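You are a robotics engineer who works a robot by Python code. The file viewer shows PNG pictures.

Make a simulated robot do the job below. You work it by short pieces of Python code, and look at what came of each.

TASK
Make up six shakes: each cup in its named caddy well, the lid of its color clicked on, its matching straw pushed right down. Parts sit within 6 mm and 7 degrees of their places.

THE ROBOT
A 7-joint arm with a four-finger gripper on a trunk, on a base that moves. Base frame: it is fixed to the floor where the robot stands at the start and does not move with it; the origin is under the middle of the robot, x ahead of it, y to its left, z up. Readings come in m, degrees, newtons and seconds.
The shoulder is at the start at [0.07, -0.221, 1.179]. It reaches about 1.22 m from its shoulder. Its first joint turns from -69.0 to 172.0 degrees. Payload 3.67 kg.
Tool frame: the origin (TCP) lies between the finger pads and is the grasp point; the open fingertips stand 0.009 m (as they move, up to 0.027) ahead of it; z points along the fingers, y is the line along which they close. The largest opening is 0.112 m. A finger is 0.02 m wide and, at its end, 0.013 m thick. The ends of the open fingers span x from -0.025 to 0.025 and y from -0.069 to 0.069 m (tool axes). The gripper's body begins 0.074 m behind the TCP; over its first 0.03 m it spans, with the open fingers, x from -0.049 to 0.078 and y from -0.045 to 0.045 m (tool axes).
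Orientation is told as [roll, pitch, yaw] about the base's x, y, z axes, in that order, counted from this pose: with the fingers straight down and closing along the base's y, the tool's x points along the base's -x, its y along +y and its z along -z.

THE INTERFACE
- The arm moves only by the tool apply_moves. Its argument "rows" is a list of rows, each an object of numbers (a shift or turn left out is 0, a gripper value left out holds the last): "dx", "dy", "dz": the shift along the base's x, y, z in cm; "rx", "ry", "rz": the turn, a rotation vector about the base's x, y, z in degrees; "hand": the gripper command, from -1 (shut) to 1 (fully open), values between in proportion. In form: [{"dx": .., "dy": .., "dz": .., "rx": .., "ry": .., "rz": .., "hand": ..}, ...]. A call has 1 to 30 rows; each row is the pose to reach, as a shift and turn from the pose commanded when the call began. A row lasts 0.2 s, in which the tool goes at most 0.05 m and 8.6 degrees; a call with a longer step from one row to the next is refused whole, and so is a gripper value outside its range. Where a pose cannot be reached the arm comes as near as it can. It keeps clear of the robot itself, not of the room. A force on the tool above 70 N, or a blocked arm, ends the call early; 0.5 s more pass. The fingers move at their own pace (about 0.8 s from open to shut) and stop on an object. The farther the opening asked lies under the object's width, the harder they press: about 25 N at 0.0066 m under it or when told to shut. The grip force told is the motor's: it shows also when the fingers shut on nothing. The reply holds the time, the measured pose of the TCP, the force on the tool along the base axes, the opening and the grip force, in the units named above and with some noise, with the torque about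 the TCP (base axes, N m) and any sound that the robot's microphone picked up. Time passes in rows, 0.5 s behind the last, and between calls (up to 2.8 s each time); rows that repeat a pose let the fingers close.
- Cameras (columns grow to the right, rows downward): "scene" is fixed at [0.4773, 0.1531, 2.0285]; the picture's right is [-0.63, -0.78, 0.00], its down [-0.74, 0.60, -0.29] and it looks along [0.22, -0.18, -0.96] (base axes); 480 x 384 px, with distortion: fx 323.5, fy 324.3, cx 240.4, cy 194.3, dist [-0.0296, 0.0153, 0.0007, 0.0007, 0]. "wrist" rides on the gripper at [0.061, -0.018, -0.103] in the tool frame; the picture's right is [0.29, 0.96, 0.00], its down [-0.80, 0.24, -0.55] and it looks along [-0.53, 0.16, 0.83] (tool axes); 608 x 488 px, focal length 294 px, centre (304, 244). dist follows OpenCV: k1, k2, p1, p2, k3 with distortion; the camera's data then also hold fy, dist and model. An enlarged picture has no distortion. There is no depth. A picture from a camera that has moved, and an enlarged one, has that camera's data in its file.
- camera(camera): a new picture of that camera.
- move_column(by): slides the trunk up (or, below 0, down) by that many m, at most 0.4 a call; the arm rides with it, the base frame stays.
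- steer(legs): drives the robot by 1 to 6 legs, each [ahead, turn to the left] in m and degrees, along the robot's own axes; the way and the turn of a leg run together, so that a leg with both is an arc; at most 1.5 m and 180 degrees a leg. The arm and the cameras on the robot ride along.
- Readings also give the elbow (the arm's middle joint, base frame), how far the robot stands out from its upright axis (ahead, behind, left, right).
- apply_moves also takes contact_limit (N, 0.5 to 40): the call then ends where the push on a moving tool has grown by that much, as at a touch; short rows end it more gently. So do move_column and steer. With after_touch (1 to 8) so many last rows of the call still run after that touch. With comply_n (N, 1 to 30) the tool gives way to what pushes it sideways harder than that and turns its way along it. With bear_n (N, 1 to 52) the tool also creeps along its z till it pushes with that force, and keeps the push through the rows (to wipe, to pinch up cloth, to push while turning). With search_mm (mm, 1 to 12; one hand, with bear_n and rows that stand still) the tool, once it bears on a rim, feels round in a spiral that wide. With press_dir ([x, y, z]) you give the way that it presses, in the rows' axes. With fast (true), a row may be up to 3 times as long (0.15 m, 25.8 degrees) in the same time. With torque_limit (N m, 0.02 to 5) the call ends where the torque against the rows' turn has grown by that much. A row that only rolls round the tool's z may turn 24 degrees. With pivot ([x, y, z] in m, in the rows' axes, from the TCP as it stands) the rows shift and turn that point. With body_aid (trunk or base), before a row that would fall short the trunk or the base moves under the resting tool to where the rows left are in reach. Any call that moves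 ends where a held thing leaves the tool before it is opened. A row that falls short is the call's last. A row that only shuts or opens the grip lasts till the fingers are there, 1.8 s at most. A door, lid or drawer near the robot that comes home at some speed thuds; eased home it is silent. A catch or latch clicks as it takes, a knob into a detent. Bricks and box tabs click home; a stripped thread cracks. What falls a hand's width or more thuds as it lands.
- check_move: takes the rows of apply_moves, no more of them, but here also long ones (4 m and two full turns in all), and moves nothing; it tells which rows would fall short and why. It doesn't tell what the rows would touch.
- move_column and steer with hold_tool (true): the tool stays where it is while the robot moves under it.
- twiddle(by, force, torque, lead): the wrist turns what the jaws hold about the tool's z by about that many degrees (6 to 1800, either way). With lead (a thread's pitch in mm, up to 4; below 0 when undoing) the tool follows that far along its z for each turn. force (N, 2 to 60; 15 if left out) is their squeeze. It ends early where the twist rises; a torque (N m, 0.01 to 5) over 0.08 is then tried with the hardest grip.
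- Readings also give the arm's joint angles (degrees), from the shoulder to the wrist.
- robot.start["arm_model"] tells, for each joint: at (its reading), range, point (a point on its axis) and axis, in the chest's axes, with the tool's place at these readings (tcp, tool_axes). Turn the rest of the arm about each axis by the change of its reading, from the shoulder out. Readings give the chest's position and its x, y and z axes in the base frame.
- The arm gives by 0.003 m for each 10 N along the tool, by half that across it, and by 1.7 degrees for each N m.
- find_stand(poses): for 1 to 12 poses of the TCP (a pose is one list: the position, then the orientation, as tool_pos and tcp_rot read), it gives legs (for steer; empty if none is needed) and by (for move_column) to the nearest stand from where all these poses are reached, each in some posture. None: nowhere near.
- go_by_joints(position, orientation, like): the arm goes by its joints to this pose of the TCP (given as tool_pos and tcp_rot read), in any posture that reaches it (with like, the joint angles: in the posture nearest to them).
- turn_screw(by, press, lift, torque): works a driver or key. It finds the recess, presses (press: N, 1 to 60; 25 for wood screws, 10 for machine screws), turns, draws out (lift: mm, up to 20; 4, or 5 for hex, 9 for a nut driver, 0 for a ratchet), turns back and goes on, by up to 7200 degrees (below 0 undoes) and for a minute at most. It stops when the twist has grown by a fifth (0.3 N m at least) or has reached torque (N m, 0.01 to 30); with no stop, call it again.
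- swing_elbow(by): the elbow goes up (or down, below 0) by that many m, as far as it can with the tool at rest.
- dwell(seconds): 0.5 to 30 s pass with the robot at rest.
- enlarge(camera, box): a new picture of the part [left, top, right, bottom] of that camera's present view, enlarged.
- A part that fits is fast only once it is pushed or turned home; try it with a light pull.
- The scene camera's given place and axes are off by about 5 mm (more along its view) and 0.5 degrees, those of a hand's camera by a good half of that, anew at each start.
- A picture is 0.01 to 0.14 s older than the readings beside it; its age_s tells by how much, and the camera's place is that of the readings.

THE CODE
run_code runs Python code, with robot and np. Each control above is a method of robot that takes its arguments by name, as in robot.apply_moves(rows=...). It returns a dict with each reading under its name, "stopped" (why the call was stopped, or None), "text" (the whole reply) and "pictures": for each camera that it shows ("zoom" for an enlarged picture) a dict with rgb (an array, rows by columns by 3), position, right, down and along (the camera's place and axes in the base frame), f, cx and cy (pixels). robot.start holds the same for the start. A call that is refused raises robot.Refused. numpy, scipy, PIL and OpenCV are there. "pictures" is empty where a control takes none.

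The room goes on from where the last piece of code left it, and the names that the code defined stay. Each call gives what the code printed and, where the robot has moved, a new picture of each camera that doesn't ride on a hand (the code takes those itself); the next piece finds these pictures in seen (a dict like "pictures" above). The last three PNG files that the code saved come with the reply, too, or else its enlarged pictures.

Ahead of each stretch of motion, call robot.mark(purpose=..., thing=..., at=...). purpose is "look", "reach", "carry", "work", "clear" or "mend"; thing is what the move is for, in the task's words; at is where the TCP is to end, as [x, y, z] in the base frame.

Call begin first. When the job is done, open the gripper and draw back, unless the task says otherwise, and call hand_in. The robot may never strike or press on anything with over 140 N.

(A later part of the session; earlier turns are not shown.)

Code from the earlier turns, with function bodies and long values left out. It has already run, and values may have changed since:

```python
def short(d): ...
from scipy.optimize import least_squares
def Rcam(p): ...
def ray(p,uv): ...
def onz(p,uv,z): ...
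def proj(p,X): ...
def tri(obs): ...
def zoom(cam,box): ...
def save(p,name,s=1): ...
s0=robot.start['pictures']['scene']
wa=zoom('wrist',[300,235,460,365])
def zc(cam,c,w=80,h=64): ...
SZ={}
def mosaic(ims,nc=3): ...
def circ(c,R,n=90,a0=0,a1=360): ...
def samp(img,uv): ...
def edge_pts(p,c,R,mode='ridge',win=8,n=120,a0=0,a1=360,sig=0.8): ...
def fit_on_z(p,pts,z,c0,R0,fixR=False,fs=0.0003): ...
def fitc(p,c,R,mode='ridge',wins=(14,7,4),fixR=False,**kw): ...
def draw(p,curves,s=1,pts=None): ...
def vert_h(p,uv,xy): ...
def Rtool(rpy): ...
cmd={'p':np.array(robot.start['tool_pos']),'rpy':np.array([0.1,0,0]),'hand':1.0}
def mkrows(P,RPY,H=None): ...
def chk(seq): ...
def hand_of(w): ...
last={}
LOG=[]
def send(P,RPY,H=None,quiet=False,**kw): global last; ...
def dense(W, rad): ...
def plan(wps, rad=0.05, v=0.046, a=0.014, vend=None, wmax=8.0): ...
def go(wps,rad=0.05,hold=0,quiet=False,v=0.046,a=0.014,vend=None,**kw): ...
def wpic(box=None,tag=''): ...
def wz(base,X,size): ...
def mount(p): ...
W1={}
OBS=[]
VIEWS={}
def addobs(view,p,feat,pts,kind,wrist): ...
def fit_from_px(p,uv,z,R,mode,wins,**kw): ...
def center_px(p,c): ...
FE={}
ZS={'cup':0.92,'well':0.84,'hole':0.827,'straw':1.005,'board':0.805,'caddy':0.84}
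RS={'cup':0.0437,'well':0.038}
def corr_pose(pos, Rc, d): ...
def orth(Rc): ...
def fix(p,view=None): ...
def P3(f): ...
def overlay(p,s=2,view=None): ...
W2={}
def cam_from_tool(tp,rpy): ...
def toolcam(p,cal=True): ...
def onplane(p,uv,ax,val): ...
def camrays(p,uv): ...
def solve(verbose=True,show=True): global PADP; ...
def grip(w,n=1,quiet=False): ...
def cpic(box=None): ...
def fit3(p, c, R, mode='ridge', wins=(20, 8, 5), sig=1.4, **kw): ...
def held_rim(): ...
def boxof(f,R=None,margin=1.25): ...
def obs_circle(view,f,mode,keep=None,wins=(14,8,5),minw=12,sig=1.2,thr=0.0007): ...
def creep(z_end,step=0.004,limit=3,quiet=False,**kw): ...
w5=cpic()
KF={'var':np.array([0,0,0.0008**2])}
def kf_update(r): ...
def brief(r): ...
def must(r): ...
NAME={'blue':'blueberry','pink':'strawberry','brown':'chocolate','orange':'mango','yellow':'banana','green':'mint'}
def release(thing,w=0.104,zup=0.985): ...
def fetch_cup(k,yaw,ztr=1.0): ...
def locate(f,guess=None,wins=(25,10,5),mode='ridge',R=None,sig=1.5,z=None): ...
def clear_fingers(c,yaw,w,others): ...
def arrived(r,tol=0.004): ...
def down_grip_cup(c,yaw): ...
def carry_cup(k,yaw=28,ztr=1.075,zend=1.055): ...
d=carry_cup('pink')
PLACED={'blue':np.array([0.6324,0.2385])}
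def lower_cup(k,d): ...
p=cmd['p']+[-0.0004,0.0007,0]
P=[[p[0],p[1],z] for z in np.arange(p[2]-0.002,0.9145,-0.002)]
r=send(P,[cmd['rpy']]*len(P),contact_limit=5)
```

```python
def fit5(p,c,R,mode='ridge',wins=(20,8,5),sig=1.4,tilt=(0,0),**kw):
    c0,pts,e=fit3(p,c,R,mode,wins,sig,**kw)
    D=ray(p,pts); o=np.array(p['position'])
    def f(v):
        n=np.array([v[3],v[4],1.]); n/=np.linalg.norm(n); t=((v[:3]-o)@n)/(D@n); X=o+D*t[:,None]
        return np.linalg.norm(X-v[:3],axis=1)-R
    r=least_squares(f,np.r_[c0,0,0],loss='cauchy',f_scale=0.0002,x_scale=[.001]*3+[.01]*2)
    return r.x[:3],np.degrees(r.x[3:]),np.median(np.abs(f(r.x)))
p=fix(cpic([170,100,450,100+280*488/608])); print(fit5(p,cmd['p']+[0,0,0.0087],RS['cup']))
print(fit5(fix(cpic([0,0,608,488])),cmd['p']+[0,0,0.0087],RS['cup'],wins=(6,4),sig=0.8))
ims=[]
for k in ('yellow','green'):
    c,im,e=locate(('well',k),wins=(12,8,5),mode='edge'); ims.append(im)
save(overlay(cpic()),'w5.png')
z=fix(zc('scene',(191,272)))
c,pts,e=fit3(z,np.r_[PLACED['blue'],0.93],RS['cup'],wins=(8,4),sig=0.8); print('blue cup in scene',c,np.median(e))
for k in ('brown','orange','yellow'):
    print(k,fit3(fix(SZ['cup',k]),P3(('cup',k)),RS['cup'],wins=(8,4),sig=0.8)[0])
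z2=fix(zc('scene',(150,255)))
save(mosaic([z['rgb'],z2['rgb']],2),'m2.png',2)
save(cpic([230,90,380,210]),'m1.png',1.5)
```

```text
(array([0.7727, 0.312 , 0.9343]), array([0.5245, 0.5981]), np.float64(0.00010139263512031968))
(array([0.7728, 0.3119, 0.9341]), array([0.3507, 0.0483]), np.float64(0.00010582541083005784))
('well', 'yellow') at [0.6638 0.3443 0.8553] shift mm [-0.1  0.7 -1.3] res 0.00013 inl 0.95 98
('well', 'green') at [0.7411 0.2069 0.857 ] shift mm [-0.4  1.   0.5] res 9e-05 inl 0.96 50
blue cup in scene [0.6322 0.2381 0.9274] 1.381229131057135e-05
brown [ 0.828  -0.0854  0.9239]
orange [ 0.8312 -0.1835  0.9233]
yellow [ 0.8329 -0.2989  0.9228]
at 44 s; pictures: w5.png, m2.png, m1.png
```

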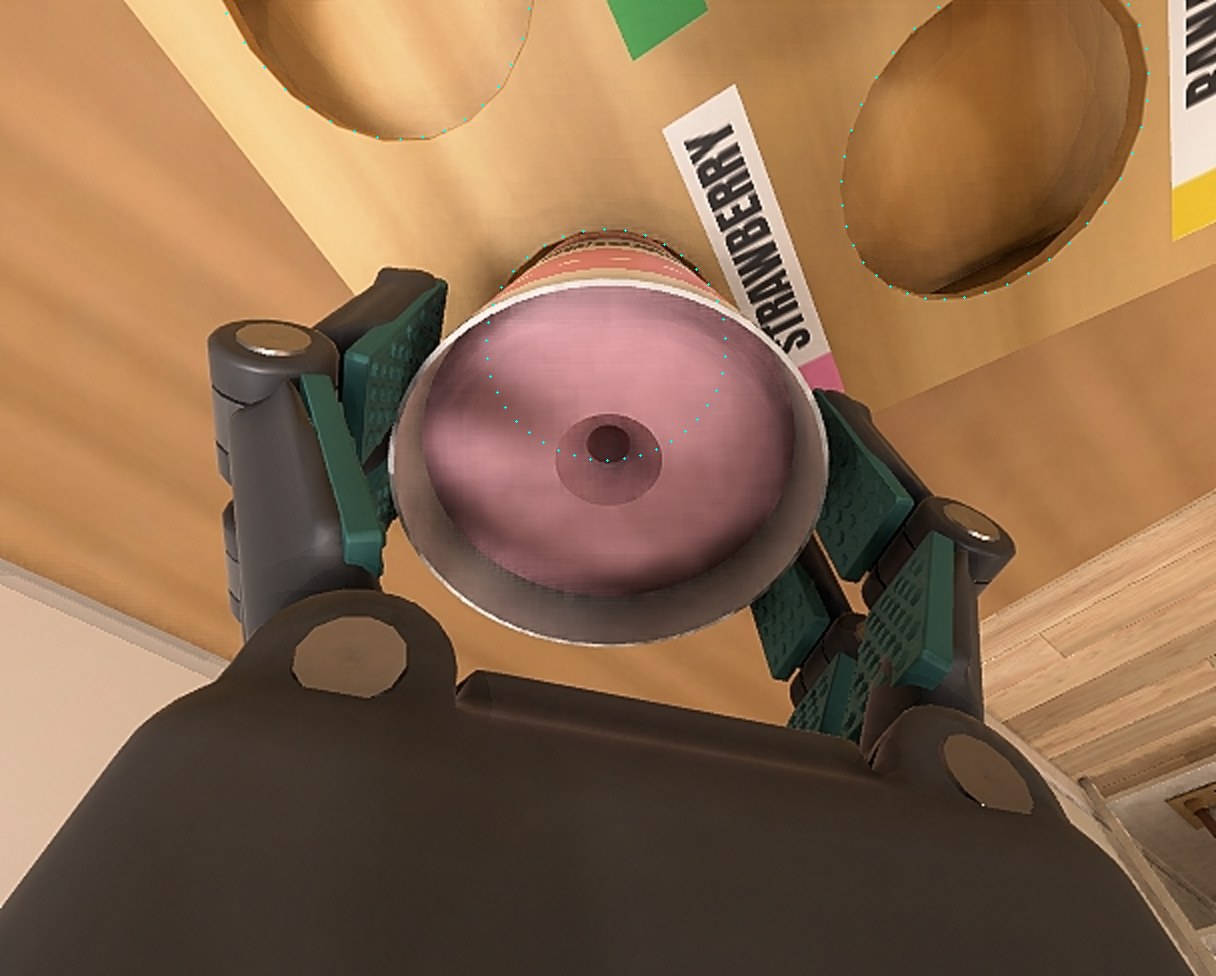

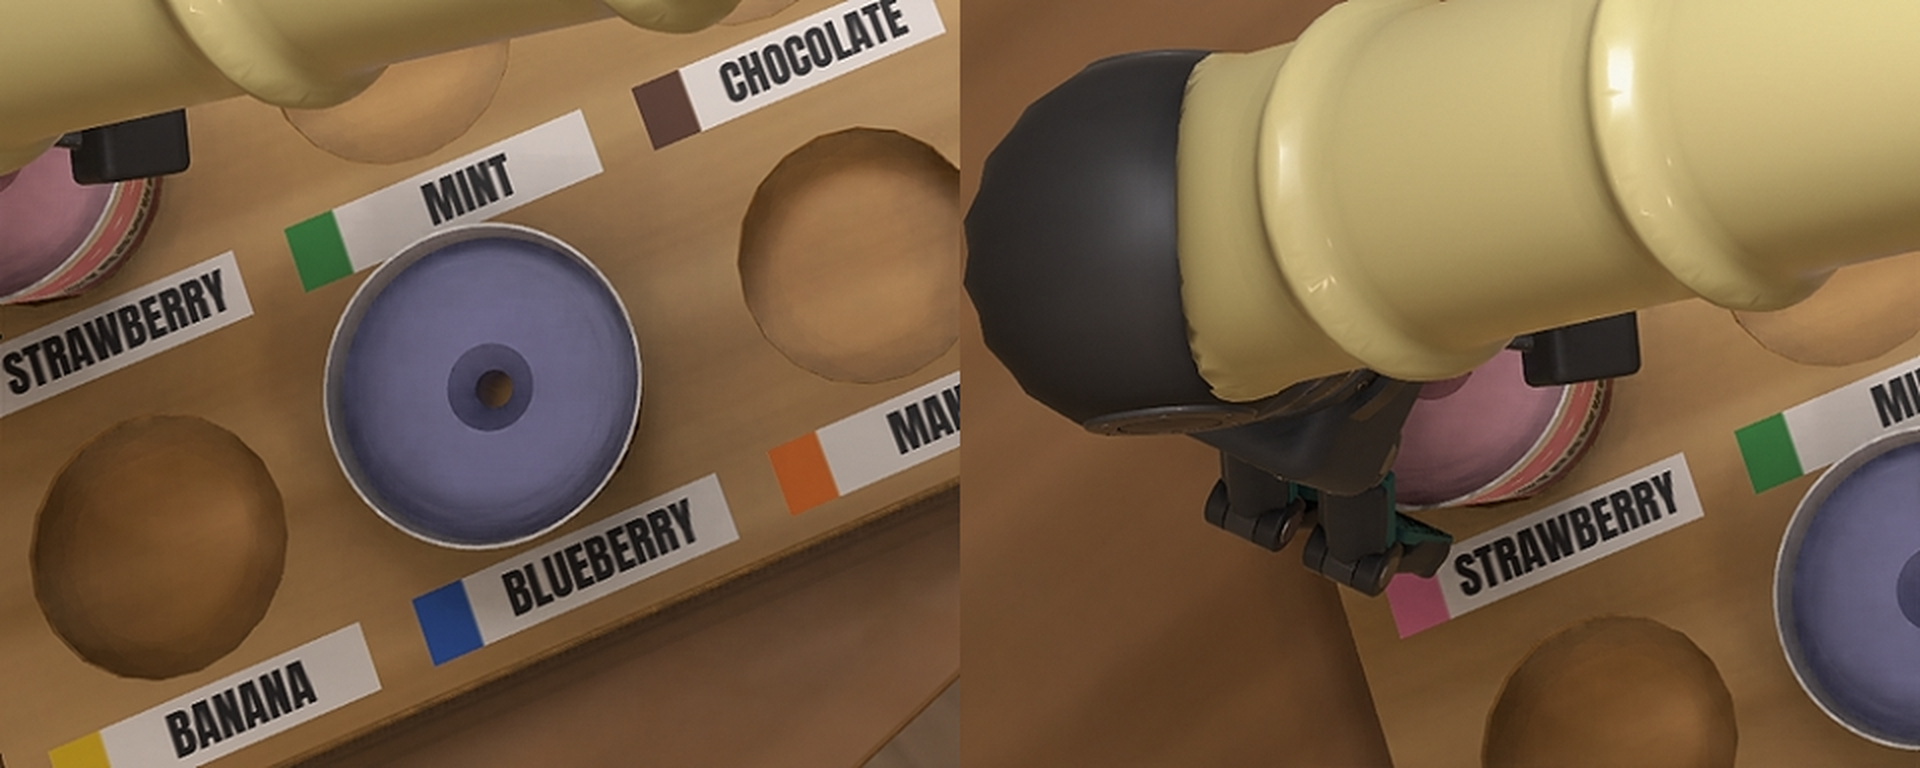

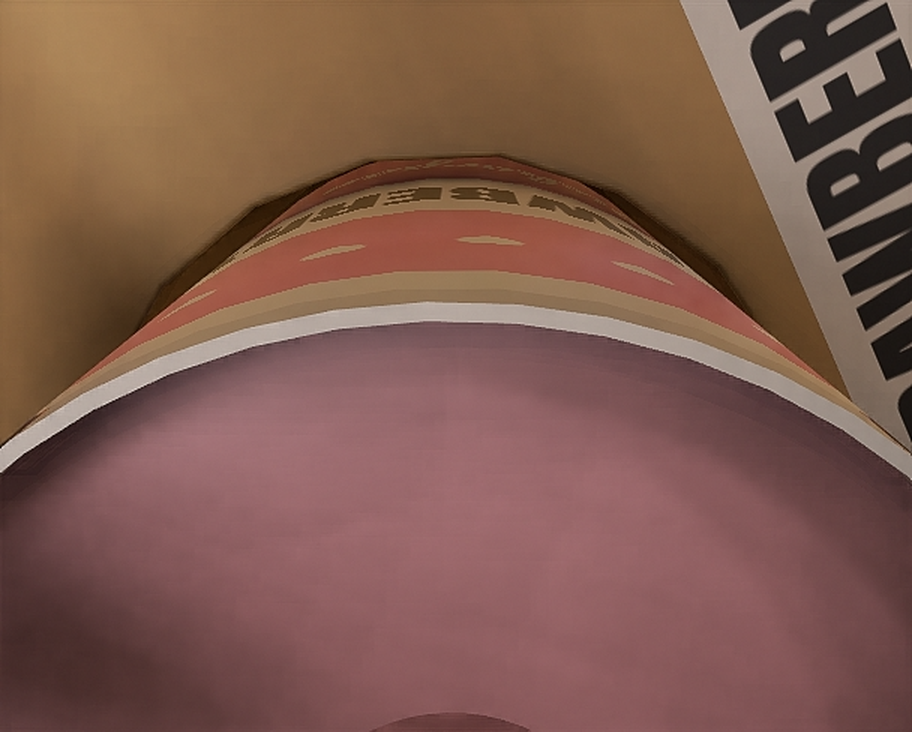

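```python
robot.mark(purpose='work',thing='strawberry cup',at=[0.7726,0.3117,0.920])
pre=dict(p=cmd['p'].copy(),rpy=cmd['rpy'].copy())
r=send([cmd['p']]*5,[cmd['rpy']]*5,bear_n=8,search_mm=2)
print(r['text'])
p=fix(cpic([170,100,450,100+280*488/608])); print(fit5(p,cmd['p']+[0,0,0.0087],RS['cup']))
for k in ('yellow','green'): c,im,e=locate(('well',k),wins=(16,8,5),mode='edge')
save(cpic([230,90,380,210]),'m1.png',1.5)
```

```text
t 61.1 pos [0.7736, 0.3125, 0.909] rot [-0.3, 0.1, 30.1] F [-2.2, 4.4, 2.0] T [0.02, 0.07, -0.03] w 0.0824 g 8.1 
   > mean force: [0.0, -0.02, 3.56]
   > the tool went since the first touch: [0.0013, -0.0002, -0.0184]
t: 61.1
tool_pos: [0.7736, 0.3125, 0.909]
tcp_rot: [-0.3, 0.1, 30.1]
wrist_force: [-2.2, 4.4, 2.0]
mean force: [0.0, -0.02, 3.56]
torque: [0.02, 0.07, -0.03]
width: 0.0824
grasp_force: 8.1
joint angles: [114.6, -19.0, 42.0, 64.7, -36.8, -58.6, 26.7]
elbow: [0.5241, -0.0288, 1.3563]
joints allow a turn about the tool's z of: [150.0, -210.0]
the tool went since the first touch: [0.0013, -0.0002, -0.0184]
trunk travel left (down, up): [-0.627, 0.213]
robot x, y, heading: [-0.0034, -0.0059, -0.3]
stands out: [0.838, 0.28, 0.381, 0.306]
chest position: [-0.0, 0.0012, 1.1779]
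chest axes: [[1.0, -0.0001, 0.0001], [0.0001, 1.0, -0.0003], [-0.0001, 0.0003, 1.0]]
(array([0.7735, 0.3134, 0.9181]), array([ 0.2   , -0.5011]), np.float64(0.00029349171411033326))
('well', 'yellow') at [0.6642 0.3458 0.8577] shift mm [0.3 2.2 1.1] res 0.00014 inl 0.94 95
('well', 'green') at [0.7415 0.2085 0.8587] shift mm [0.  2.6 2.2] res 8e-05 inl 0.96 46
at 61 s; pictures: scene, m1.png
```

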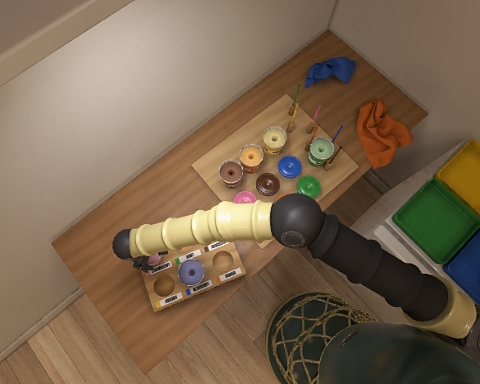

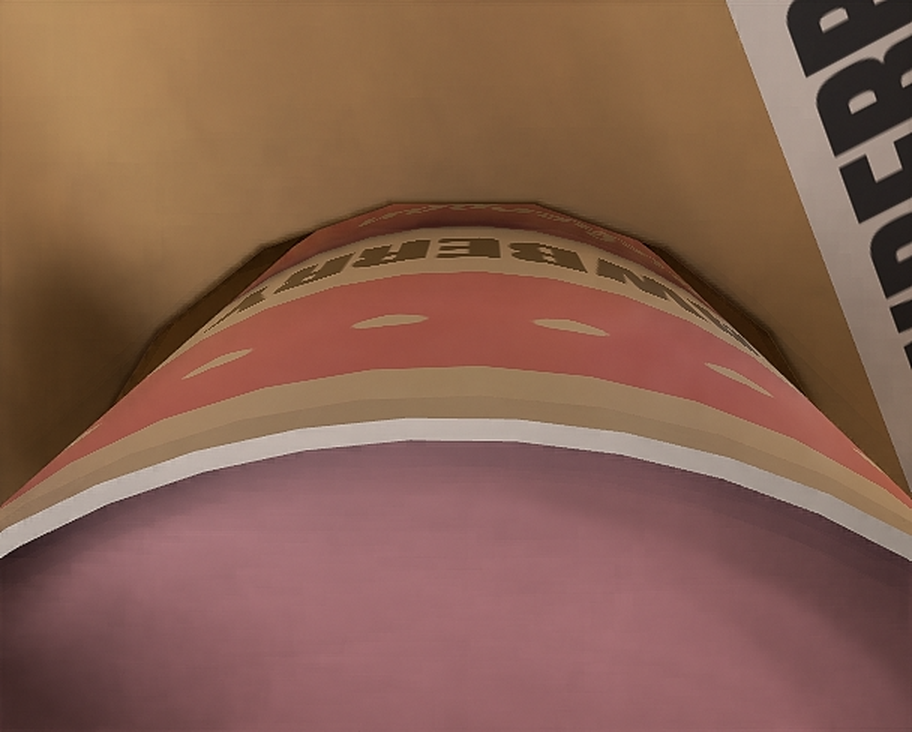

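```python
full=fix(cpic())
for dz in (0.018,0.022,0.026):
    print(fit5(fix(cpic([140,100,480,100+340*488/608])),cmd['p']+[0,0,dz],RS['cup']))
c,t,e=fit5(fix(cpic([140,100,480,100+340*488/608])),cmd['p']+[0,0,0.022],RS['cup'])
save(draw(full,[circ(c,RS['cup'],40)]+[circ(P3(('well',k)),RS['well'],40) for k in NAME],2),'w5.png')
```

```text
(array([0.7729, 0.3133, 0.9302]), array([ 0.3566, -0.3147]), np.float64(0.0004356803364227481))
(array([0.7738, 0.3139, 0.9354]), array([ 0.6561, -0.101 ]), np.float64(0.00018658567246409088))
(array([0.7737, 0.3139, 0.9355]), array([0.3908, 0.0597]), np.float64(0.00018458394956204216))
at 61 s; pictures: w5.png
```

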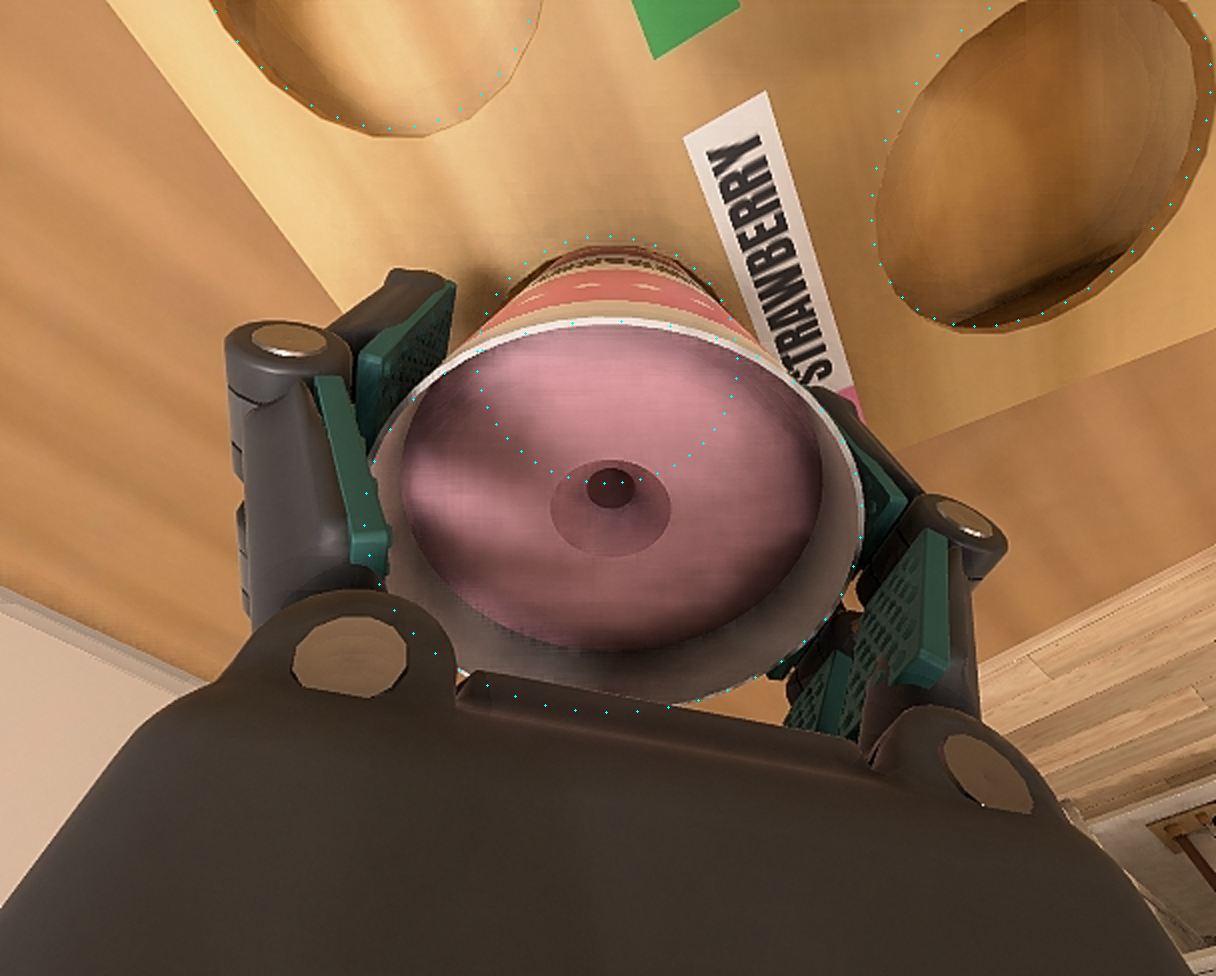

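```python
save(W2['caddy'],'m1.png',2); save(W1['caddy'],'m2.png',2); save(w5,'m3.png',2)
print({k:W2['caddy'][k] for k in('f','cx','cy')})
```

```text
{'f': 512.8, 'cx': 78.2, 'cy': 233.5}
at 61 s; pictures: m1.png, m2.png, m3.png
```

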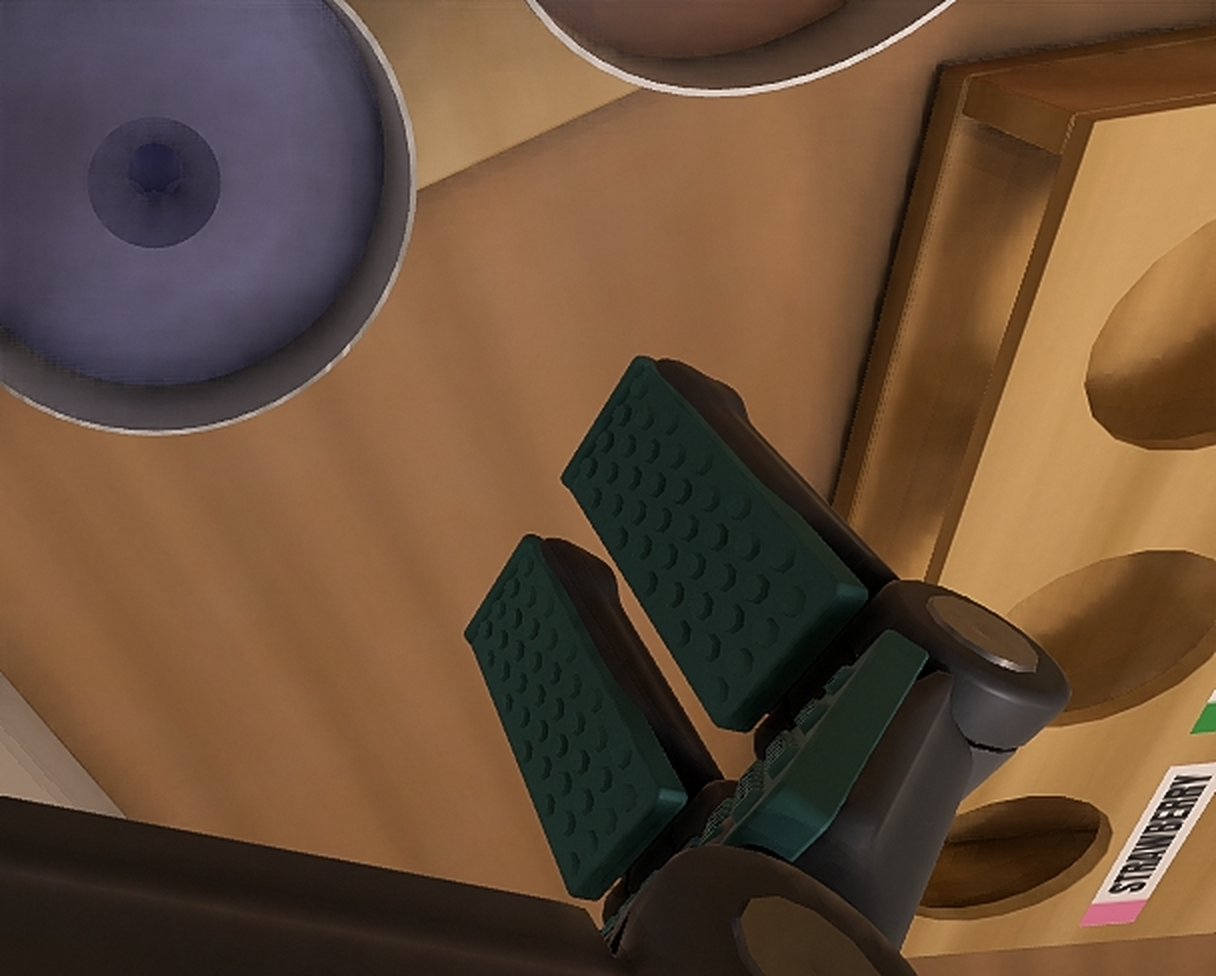

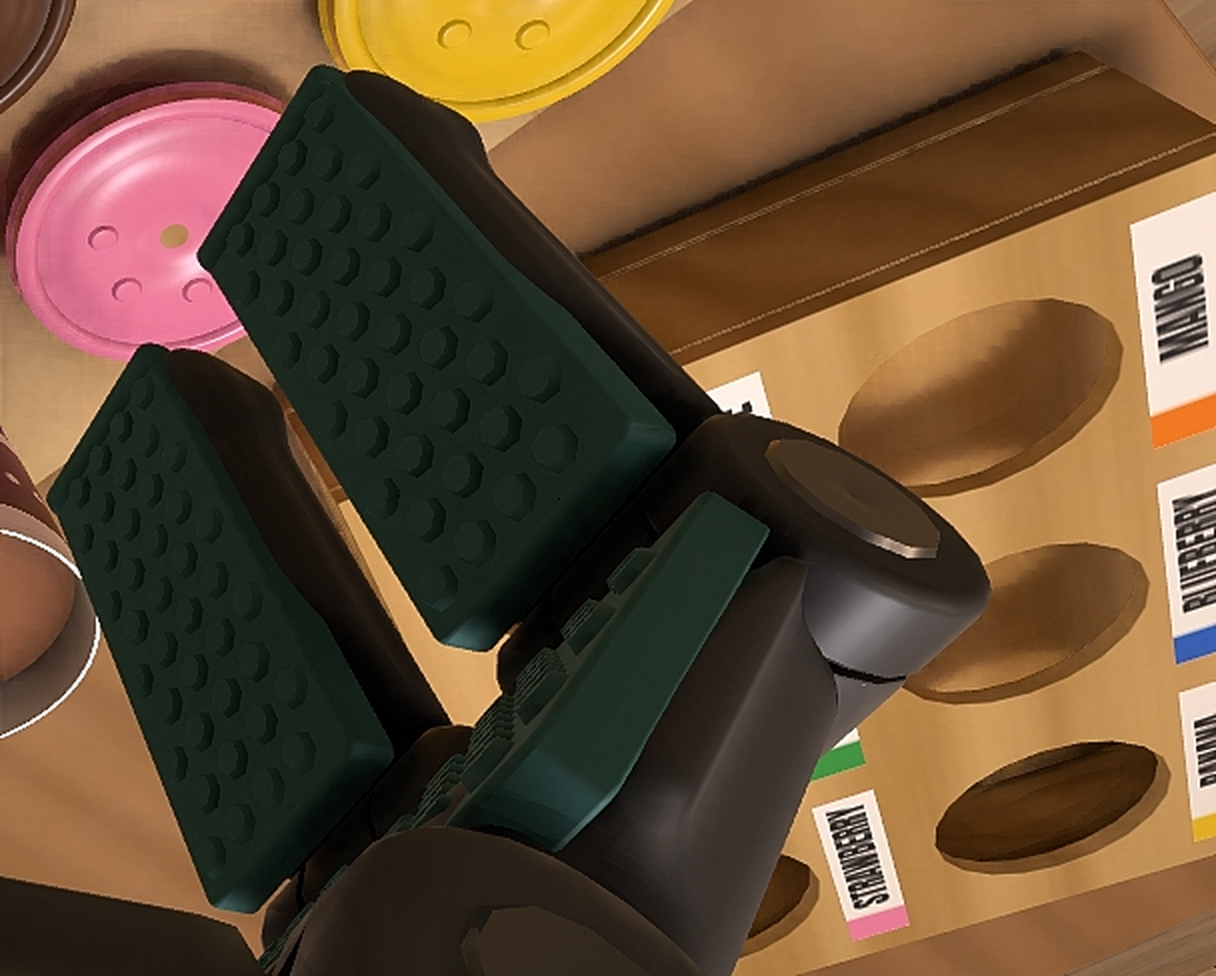

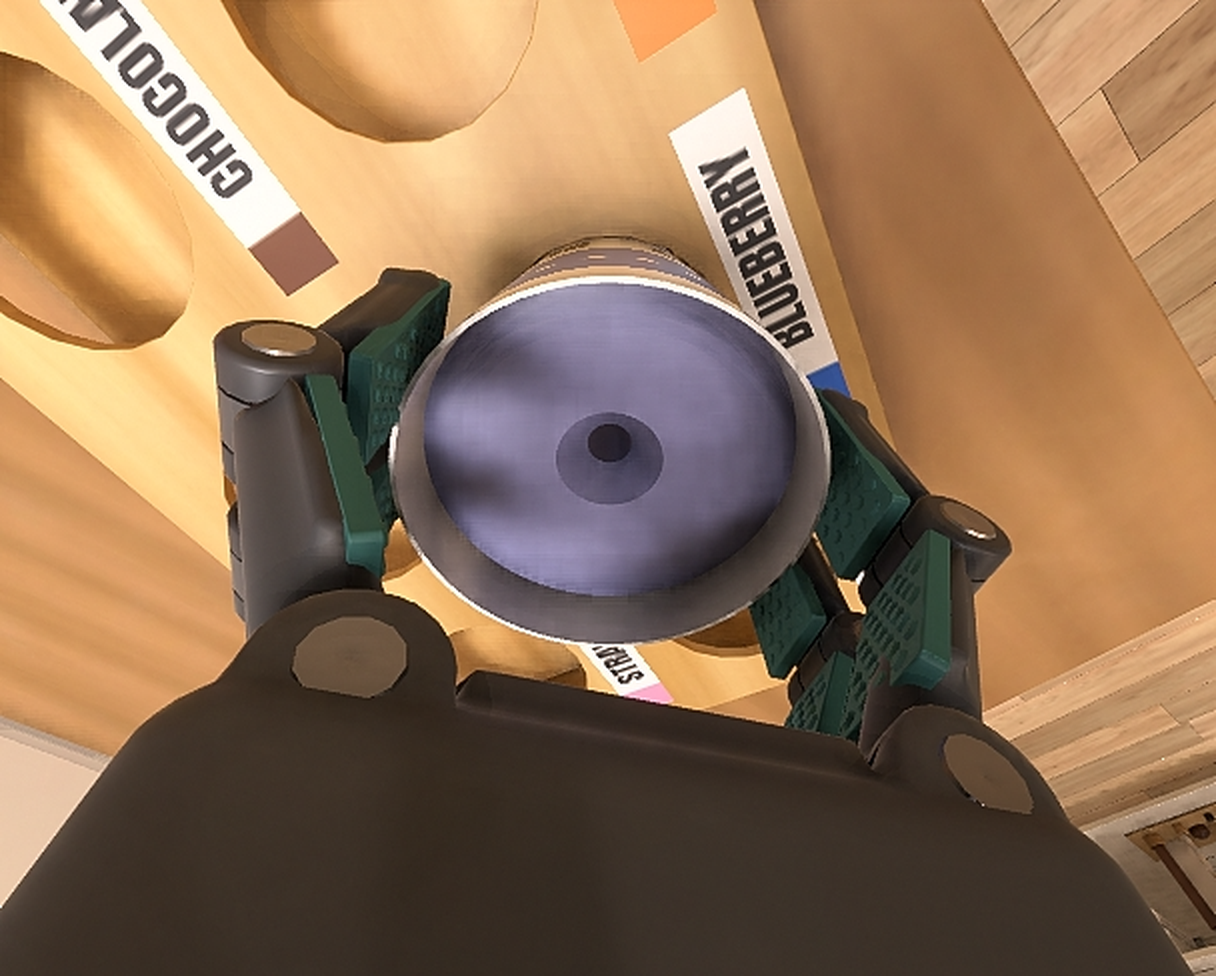

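```python
q=dict(W2['caddy']); P,Rc=VIEWS['w2'][:2]; q['position']=P; q['right'],q['down'],q['along']=Rc; q=fix(q,'w2')
top=onz(q,(1094/2,121/2),ZS['well']); print(top)
for uv in ((1075,114),(968,77),(942,67)): print(vert_h(q,np.array(uv)/2,top))
print(onz(fix(wa|{'wrist':True}),(359/1.5,97/1.5),ZS['board']), vert_h(fix(wa|{'wrist':True}),(356/1.5,87/1.5),P3(('board',0))))
```

```text
[0.7463 0.0271 0.8565]
[0.7463 0.0271 0.8508]
[0.7465 0.0273 0.8138]
[0.7464 0.0272 0.803 ]
[ 0.552  -0.5255  0.8056] [ 0.5543 -0.5239  0.7969]
at 61 s; pictures: none, as the robot has not moved
```

```python
robot.mark(purpose='mend',thing='strawberry cup',at=[0.773,0.311,0.905])
r=grip(0.076)
p=cmd['p'].copy(); y0=cmd['rpy'][2]
Y=list(np.linspace(y0,y0+12,7)[1:])+[y0+12]*2
r=send([p]*len(Y),[[0,0,y] for y in Y],bear_n=3)
def rim_now(dz):
    c,t,e=fit5(fix(cpic([140,100,480,100+340*488/608])),cmd['p']+[0,0,dz],RS['cup']); print('rim',c,t,e,'rel',c-cmd['p']); return c
c=rim_now(0.025)
for k in ('yellow','green'): cw,im,e=locate(('well',k),wins=(16,8,5),mode='edge')
save(draw(fix(cpic()),[circ(c,RS['cup'],40)]+[circ(P3(('well',k)),RS['well'],40) for k in NAME],2),'w5.png')
save(cpic([230,90,380,210]),'m1.png',1.5)
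```

```text
t 61.5 pos [0.7733, 0.3126, 0.9088] rot [0.0, 0.2, 30.0] F [-3.2, 5.1, 1.1] T [0.17, 0.06, -0.02] w 0.0824 g 23.4 
   > mean force: [-2.87, 4.23, 1.4]
t 63.3 pos [0.7731, 0.3114, 0.9071] rot [0.2, -0.3, 42.5] F [-2.7, 4.2, -1.8] T [0.17, 0.13, -0.04] w 0.0824 g 23.2 
   > mean force: [-3.06, 4.56, -1.55]
rim [0.7731 0.3122 0.9341] [ 0.6976 -0.0901] 0.00014725517255020568 rel [-0.      0.0008  0.027 ]
('well', 'yellow') at [0.6634 0.3454 0.8566] shift mm [-0.5  1.8  0.1] res 0.00011 inl 0.95 120
('well', 'green') at [0.7409 0.2077 0.857 ] shift mm [-0.6  1.8  0.5] res 0.0001 inl 0.97 36
at 63 s; pictures: scene, w5.png, m1.png
```

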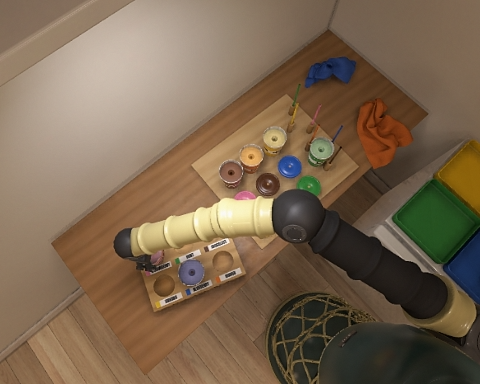

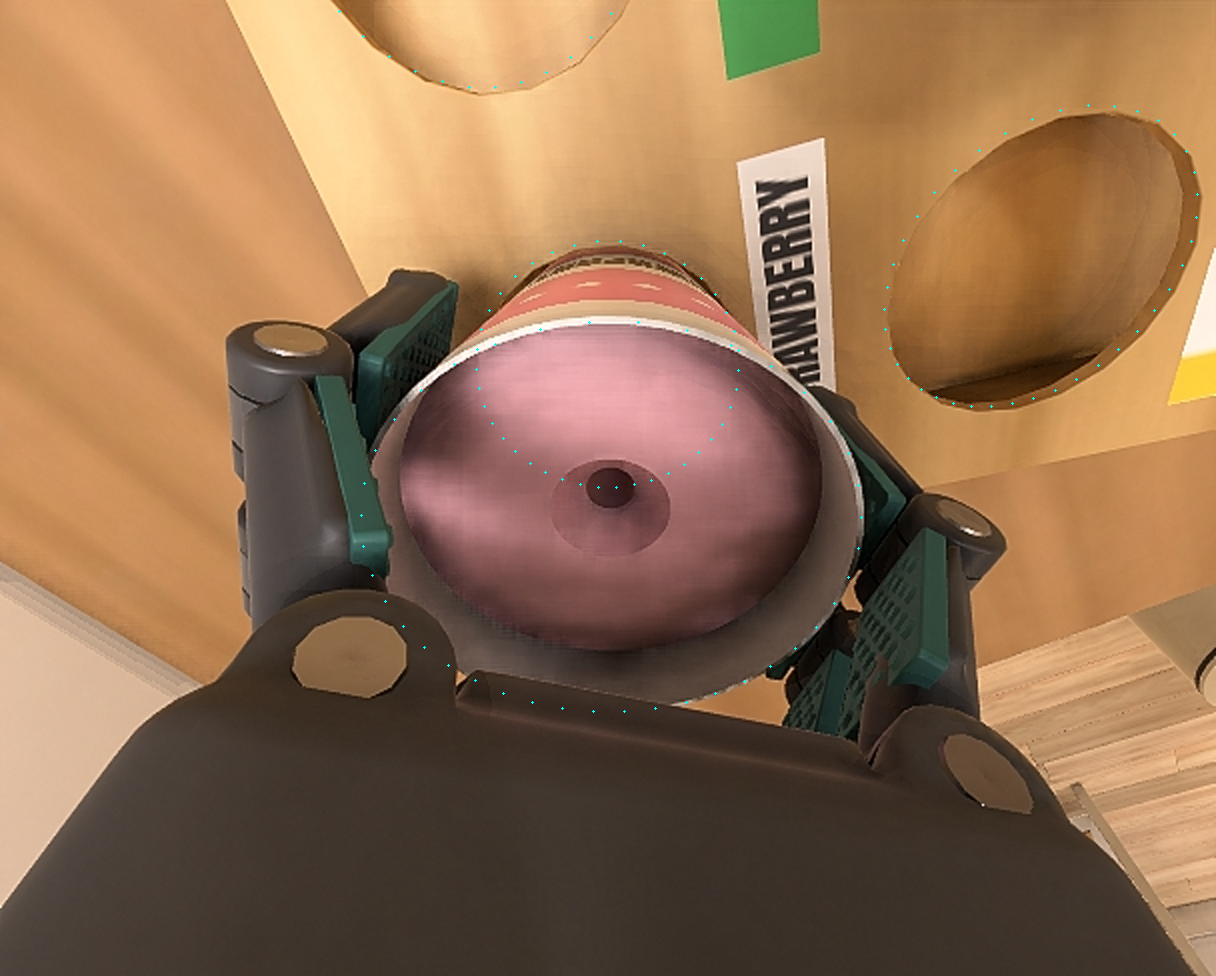

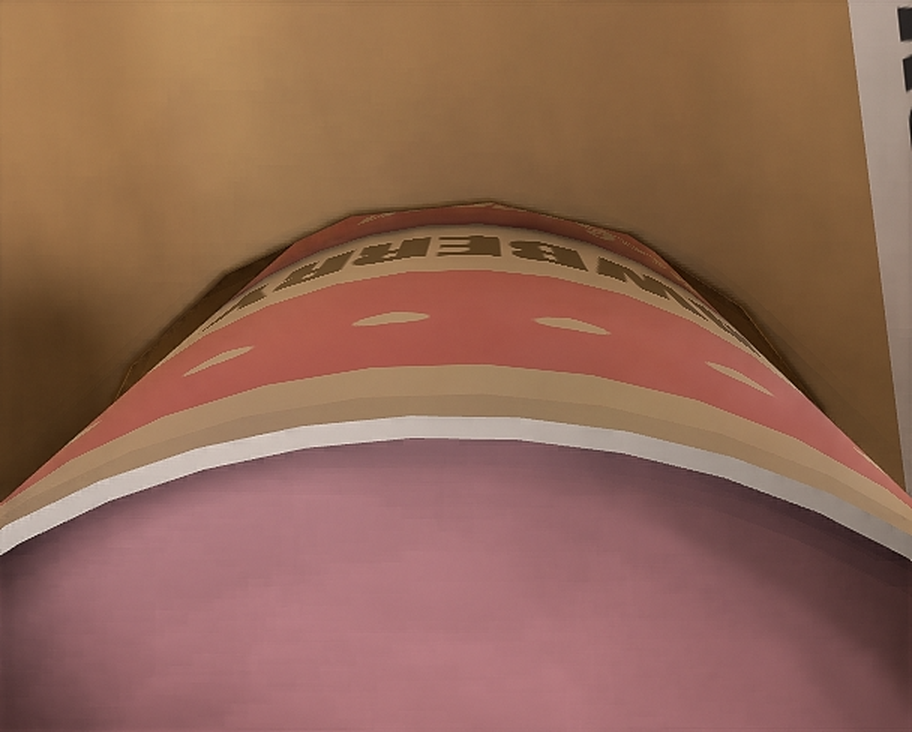

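```python
cmd['rpy']=np.array([0,0,42.3])
p=cmd['p']+[-0.0008,0.0013,0]
r=send([p]*3,[cmd['rpy']]*3)
c=rim_now(0.027)
for k in ('yellow','green'): cw,im,e=locate(('well',k),wins=(16,8,5),mode='edge')
```

```text
t 64.0 pos [0.7729, 0.3119, 0.9067] rot [0.1, -0.2, 42.5] F [-3.6, 2.9, -1.3] T [0.08, 0.1, -0.04] w 0.0824 g 23.6 
   > mean force: [-2.63, 2.6, -1.38]
rim [0.7723 0.3137 0.934 ] [0.4221 0.3813] 0.00019524413787840728 rel [-0.      0.001   0.0269]
('well', 'yellow') at [0.6629 0.3465 0.8571] shift mm [-1.1  2.9  0.6] res 0.00014 inl 0.95 120
('well', 'green') at [0.7398 0.2085 0.8575] shift mm [-1.7  2.6  0.9] res 0.00012 inl 1.0 36
at 64 s; pictures: scene, 174_zoom.png, 176_zoom.png, 178_zoom.png
```

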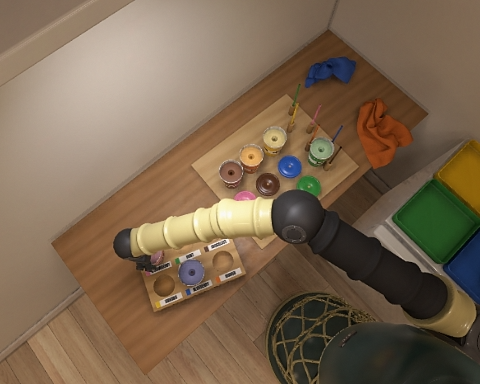

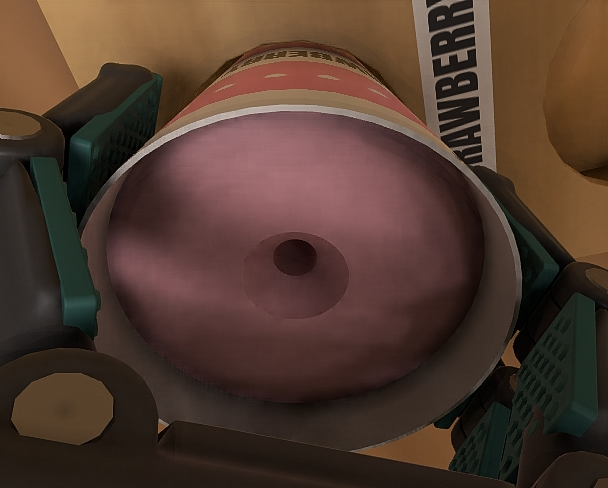

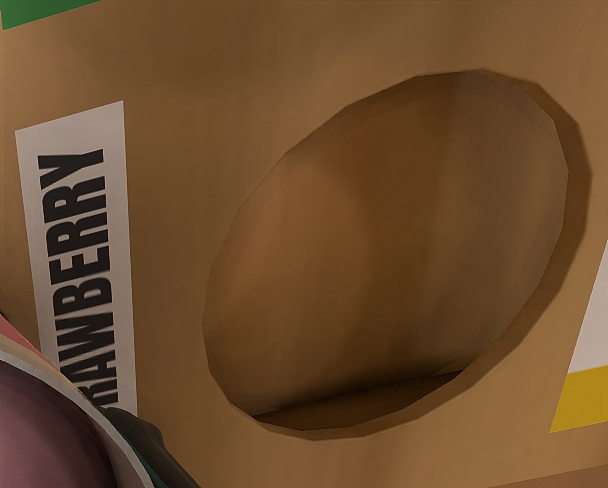

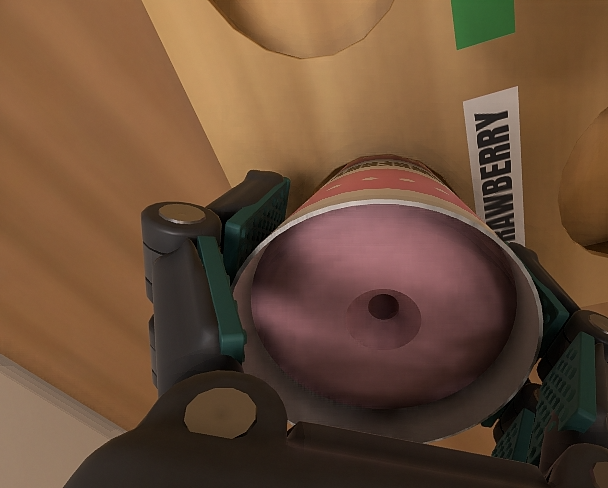

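```python
def scene_circle(c,R,mode,wins=(8,4),sig=0.8,free=False):
    u=proj(fix(s0),c)[0]; q=fix(zc('scene',u))
    if free: cc,pts,e=fit3(q,c,R,mode,wins,sig)
    else: cc,_,pts,e=fitc(q,np.array(c),R,mode,wins,fixR=True,sig=sig)
    return cc,np.median(e),q
for k in ('yellow','orange'):
    c1,e,q=scene_circle(P3(('well',k)),RS['well'],'edge'); c0=fitc(fix(SZ['well',k]),P3(('well',k)),RS['well'],'edge',(8,4),fixR=True)[0]
    print(k,c1,((c1-c0)*1000).round(2),e)
print(scene_circle(np.r_[PLACED['blue'],0.929],RS['cup'],'ridge',free=True)[:2])
print(last['text'])
for t in LOG[-6:]: print([l for l in t.split('\n') if l.startswith(('tool_pos','joint an','chest pos','robot x'))])
```

```text
yellow [0.6641 0.3435 0.8565] [ 0.06 -0.01  0.  ] 0.00014066857940425032
orange [0.6009 0.1333 0.8565] [ 0.13 -0.02  0.  ] 0.0001545327702762063
(array([0.6322, 0.238 , 0.9276]), np.float64(2.5505807919719292e-05))
t: 64.0
tool_pos: [0.7729, 0.3119, 0.9067]
tcp_rot: [0.1, -0.2, 42.5]
wrist_force: [-3.6, 2.9, -1.3]
mean force: [-2.63, 2.6, -1.38]
torque: [0.08, 0.1, -0.04]
width: 0.0824
grasp_force: 23.6
joint angles: [113.7, -17.9, 43.7, 64.9, -39.3, -58.8, 15.3]
elbow: [0.5256, -0.0389, 1.3505]
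joints allow a turn about the tool's z of: [160.0, -200.0]
trunk travel left (down, up): [-0.627, 0.213]
robot x, y, heading: [-0.0034, -0.0059, -0.3]
stands out: [0.838, 0.28, 0.378, 0.306]
chest position: [0.0002, 0.0011, 1.1779]
chest axes: [[1.0, -0.0001, -0.0002], [0.0001, 1.0, -0.0002], [0.0002, 0.0002, 1.0]]
['tool_pos: [0.7724, 0.3126, 0.9253]', 'joint angles: [115.3, -17.6, 44.3, 65.3, -38.4, -59.8, 29.7]', 'robot x, y, heading: [-0.0034, -0.0059, -0.3]', 'chest position: [0.0004, 0.001, 1.1778]']
['tool_pos: [0.7728, 0.3128, 0.9253]', 'joint angles: [115.2, -17.7, 44.2, 65.2, -38.3, -59.8, 29.6]', 'robot x, y, heading: [-0.0034, -0.0059, -0.3]', 'chest position: [0.0003, 0.001, 1.1779]']
['tool_pos: [0.7736, 0.3125, 0.909]', 'joint angles: [114.6, -19.0, 42.0, 64.7, -36.8, -58.6, 26.7]', 'robot x, y, heading: [-0.0034, -0.0059, -0.3]', 'chest position: [-0.0, 0.0012, 1.1779]']
['tool_pos: [0.7733, 0.3126, 0.9088]', 'joint angles: [114.6, -18.8, 42.1, 64.8, -36.8, -58.4, 26.6]', 'robot x, y, heading: [-0.0034, -0.0059, -0.3]', 'chest position: [0.0001, 0.0012, 1.1779]']
['tool_pos: [0.7731, 0.3114, 0.9071]', 'joint angles: [113.8, -17.7, 43.8, 65.1, -39.3, -58.6, 15.3]', 'robot x, y, heading: [-0.0034, -0.0059, -0.3]', 'chest position: [0.0002, 0.0013, 1.1779]']
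['tool_pos: [0.7729, 0.3119, 0.9067]', 'joint angles: [113.7, -17.9, 43.7, 64.9, -39.3, -58.8, 15.3]', 'robot x, y, heading: [-0.0034, -0.0059, -0.3]', 'chest position: [0.0002, 0.0011, 1.1779]']
at 64 s; pictures: 180_zoom.png, 181_zoom.png, 182_zoom.png
```

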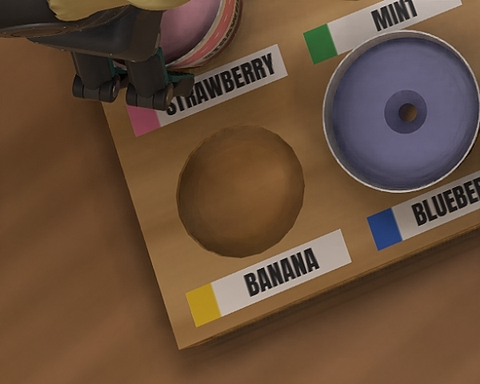

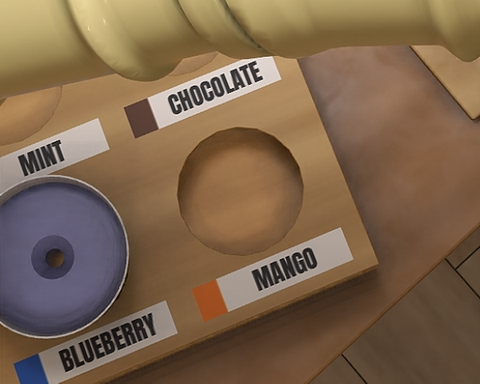

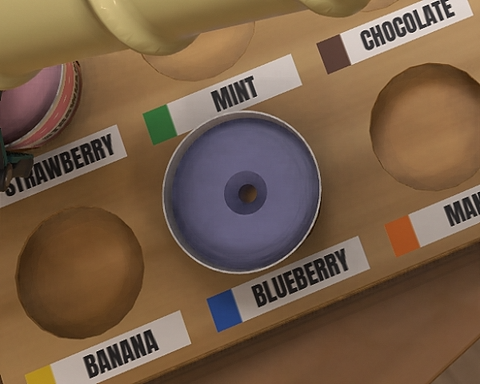

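```python
p=cmd['p']+[-0.0021,0.0021,0]
r=send([p]*3,[cmd['rpy']]*3)
c=rim_now(0.027)
for k in ('yellow','green'): cw,im,e=locate(('well',k),guess=FE['well',k]+[-0.002,0.004],wins=(16,8,5),mode='edge')
save(cpic([230,90,380,210]),'m1.png',1.5)
```

```text
t 64.7 pos [0.7716, 0.3129, 0.9055] rot [-0.1, -0.4, 42.6] F [1.1, -0.4, -3.2] T [0.02, -0.05, 0.02] w 0.0824 g 23.5 
   > mean force: [0.18, 0.02, -3.46]
rim [0.7703 0.3159 0.9339] [0.3389 0.3794] 0.0002111288166040566 rel [0.0001 0.0011 0.0268]
('well', 'yellow') at [0.6616 0.3475 0.8589] shift mm [-0.3 -0.1  2.4] res 0.00016 inl 0.93 120
('well', 'green') at [0.7385 0.2096 0.8578] shift mm [-1.  -0.4  1.3] res 0.00013 inl 1.0 36
at 65 s; pictures: scene, m1.png
```

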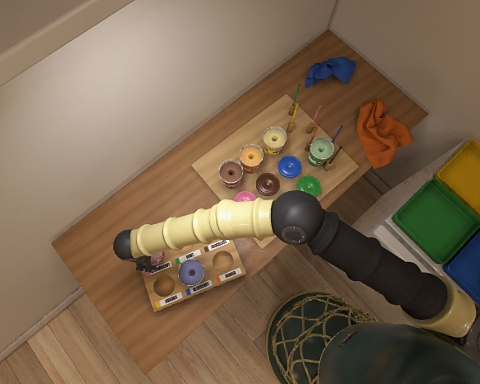

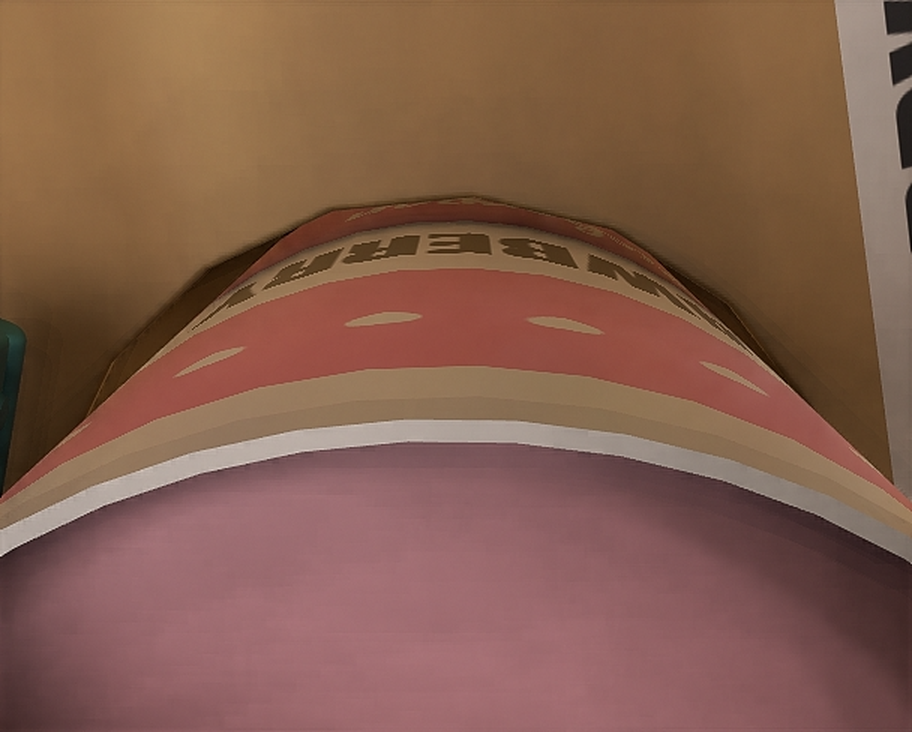

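```python
robot.mark(purpose='carry',thing='strawberry cup',at=[0.773,0.311,0.902])
cmd['p']=np.array([0.7727,0.3118,0.9055])
r=creep(0.897,step=0.002,limit=4.5)
c=rim_now(0.027); zz=[]
for k in ('yellow','green'): cw,im,e=locate(('well',k),wins=(16,8,5),mode='edge'); zz.append(cw[2])
print('rim above caddy top',c[2]-np.mean(zz))
save(cpic([230,90,380,210]),'m1.png',1.5)
```

```text
t 66.1 pos [0.7721, 0.3133, 0.9039] rot [-0.2, -0.2, 42.6] F [-1.4, -0.3, -2.3] T [-0.01, -0.02, 0.0] w 0.0824 g 23.3 STOP
   > stopped in row 4: the force on the tool changed by as much as was asked; the commanded pose now lies on the row's line, as far along as the tool got
rim [0.7728 0.3128 0.9311] [0.3716 0.7004] 0.0001858660603681582 rel [0.0001 0.001  0.0272]
('well', 'yellow') at [0.6638 0.3446 0.8575] shift mm [-0.1  1.   1. ] res 0.00014 inl 0.97 120
('well', 'green') at [0.7405 0.2067 0.8575] shift mm [-1.   0.8  1. ] res 0.00012 inl 1.0 35
rim above caddy top 0.07353658284948528
at 66 s; pictures: scene, m1.png
```

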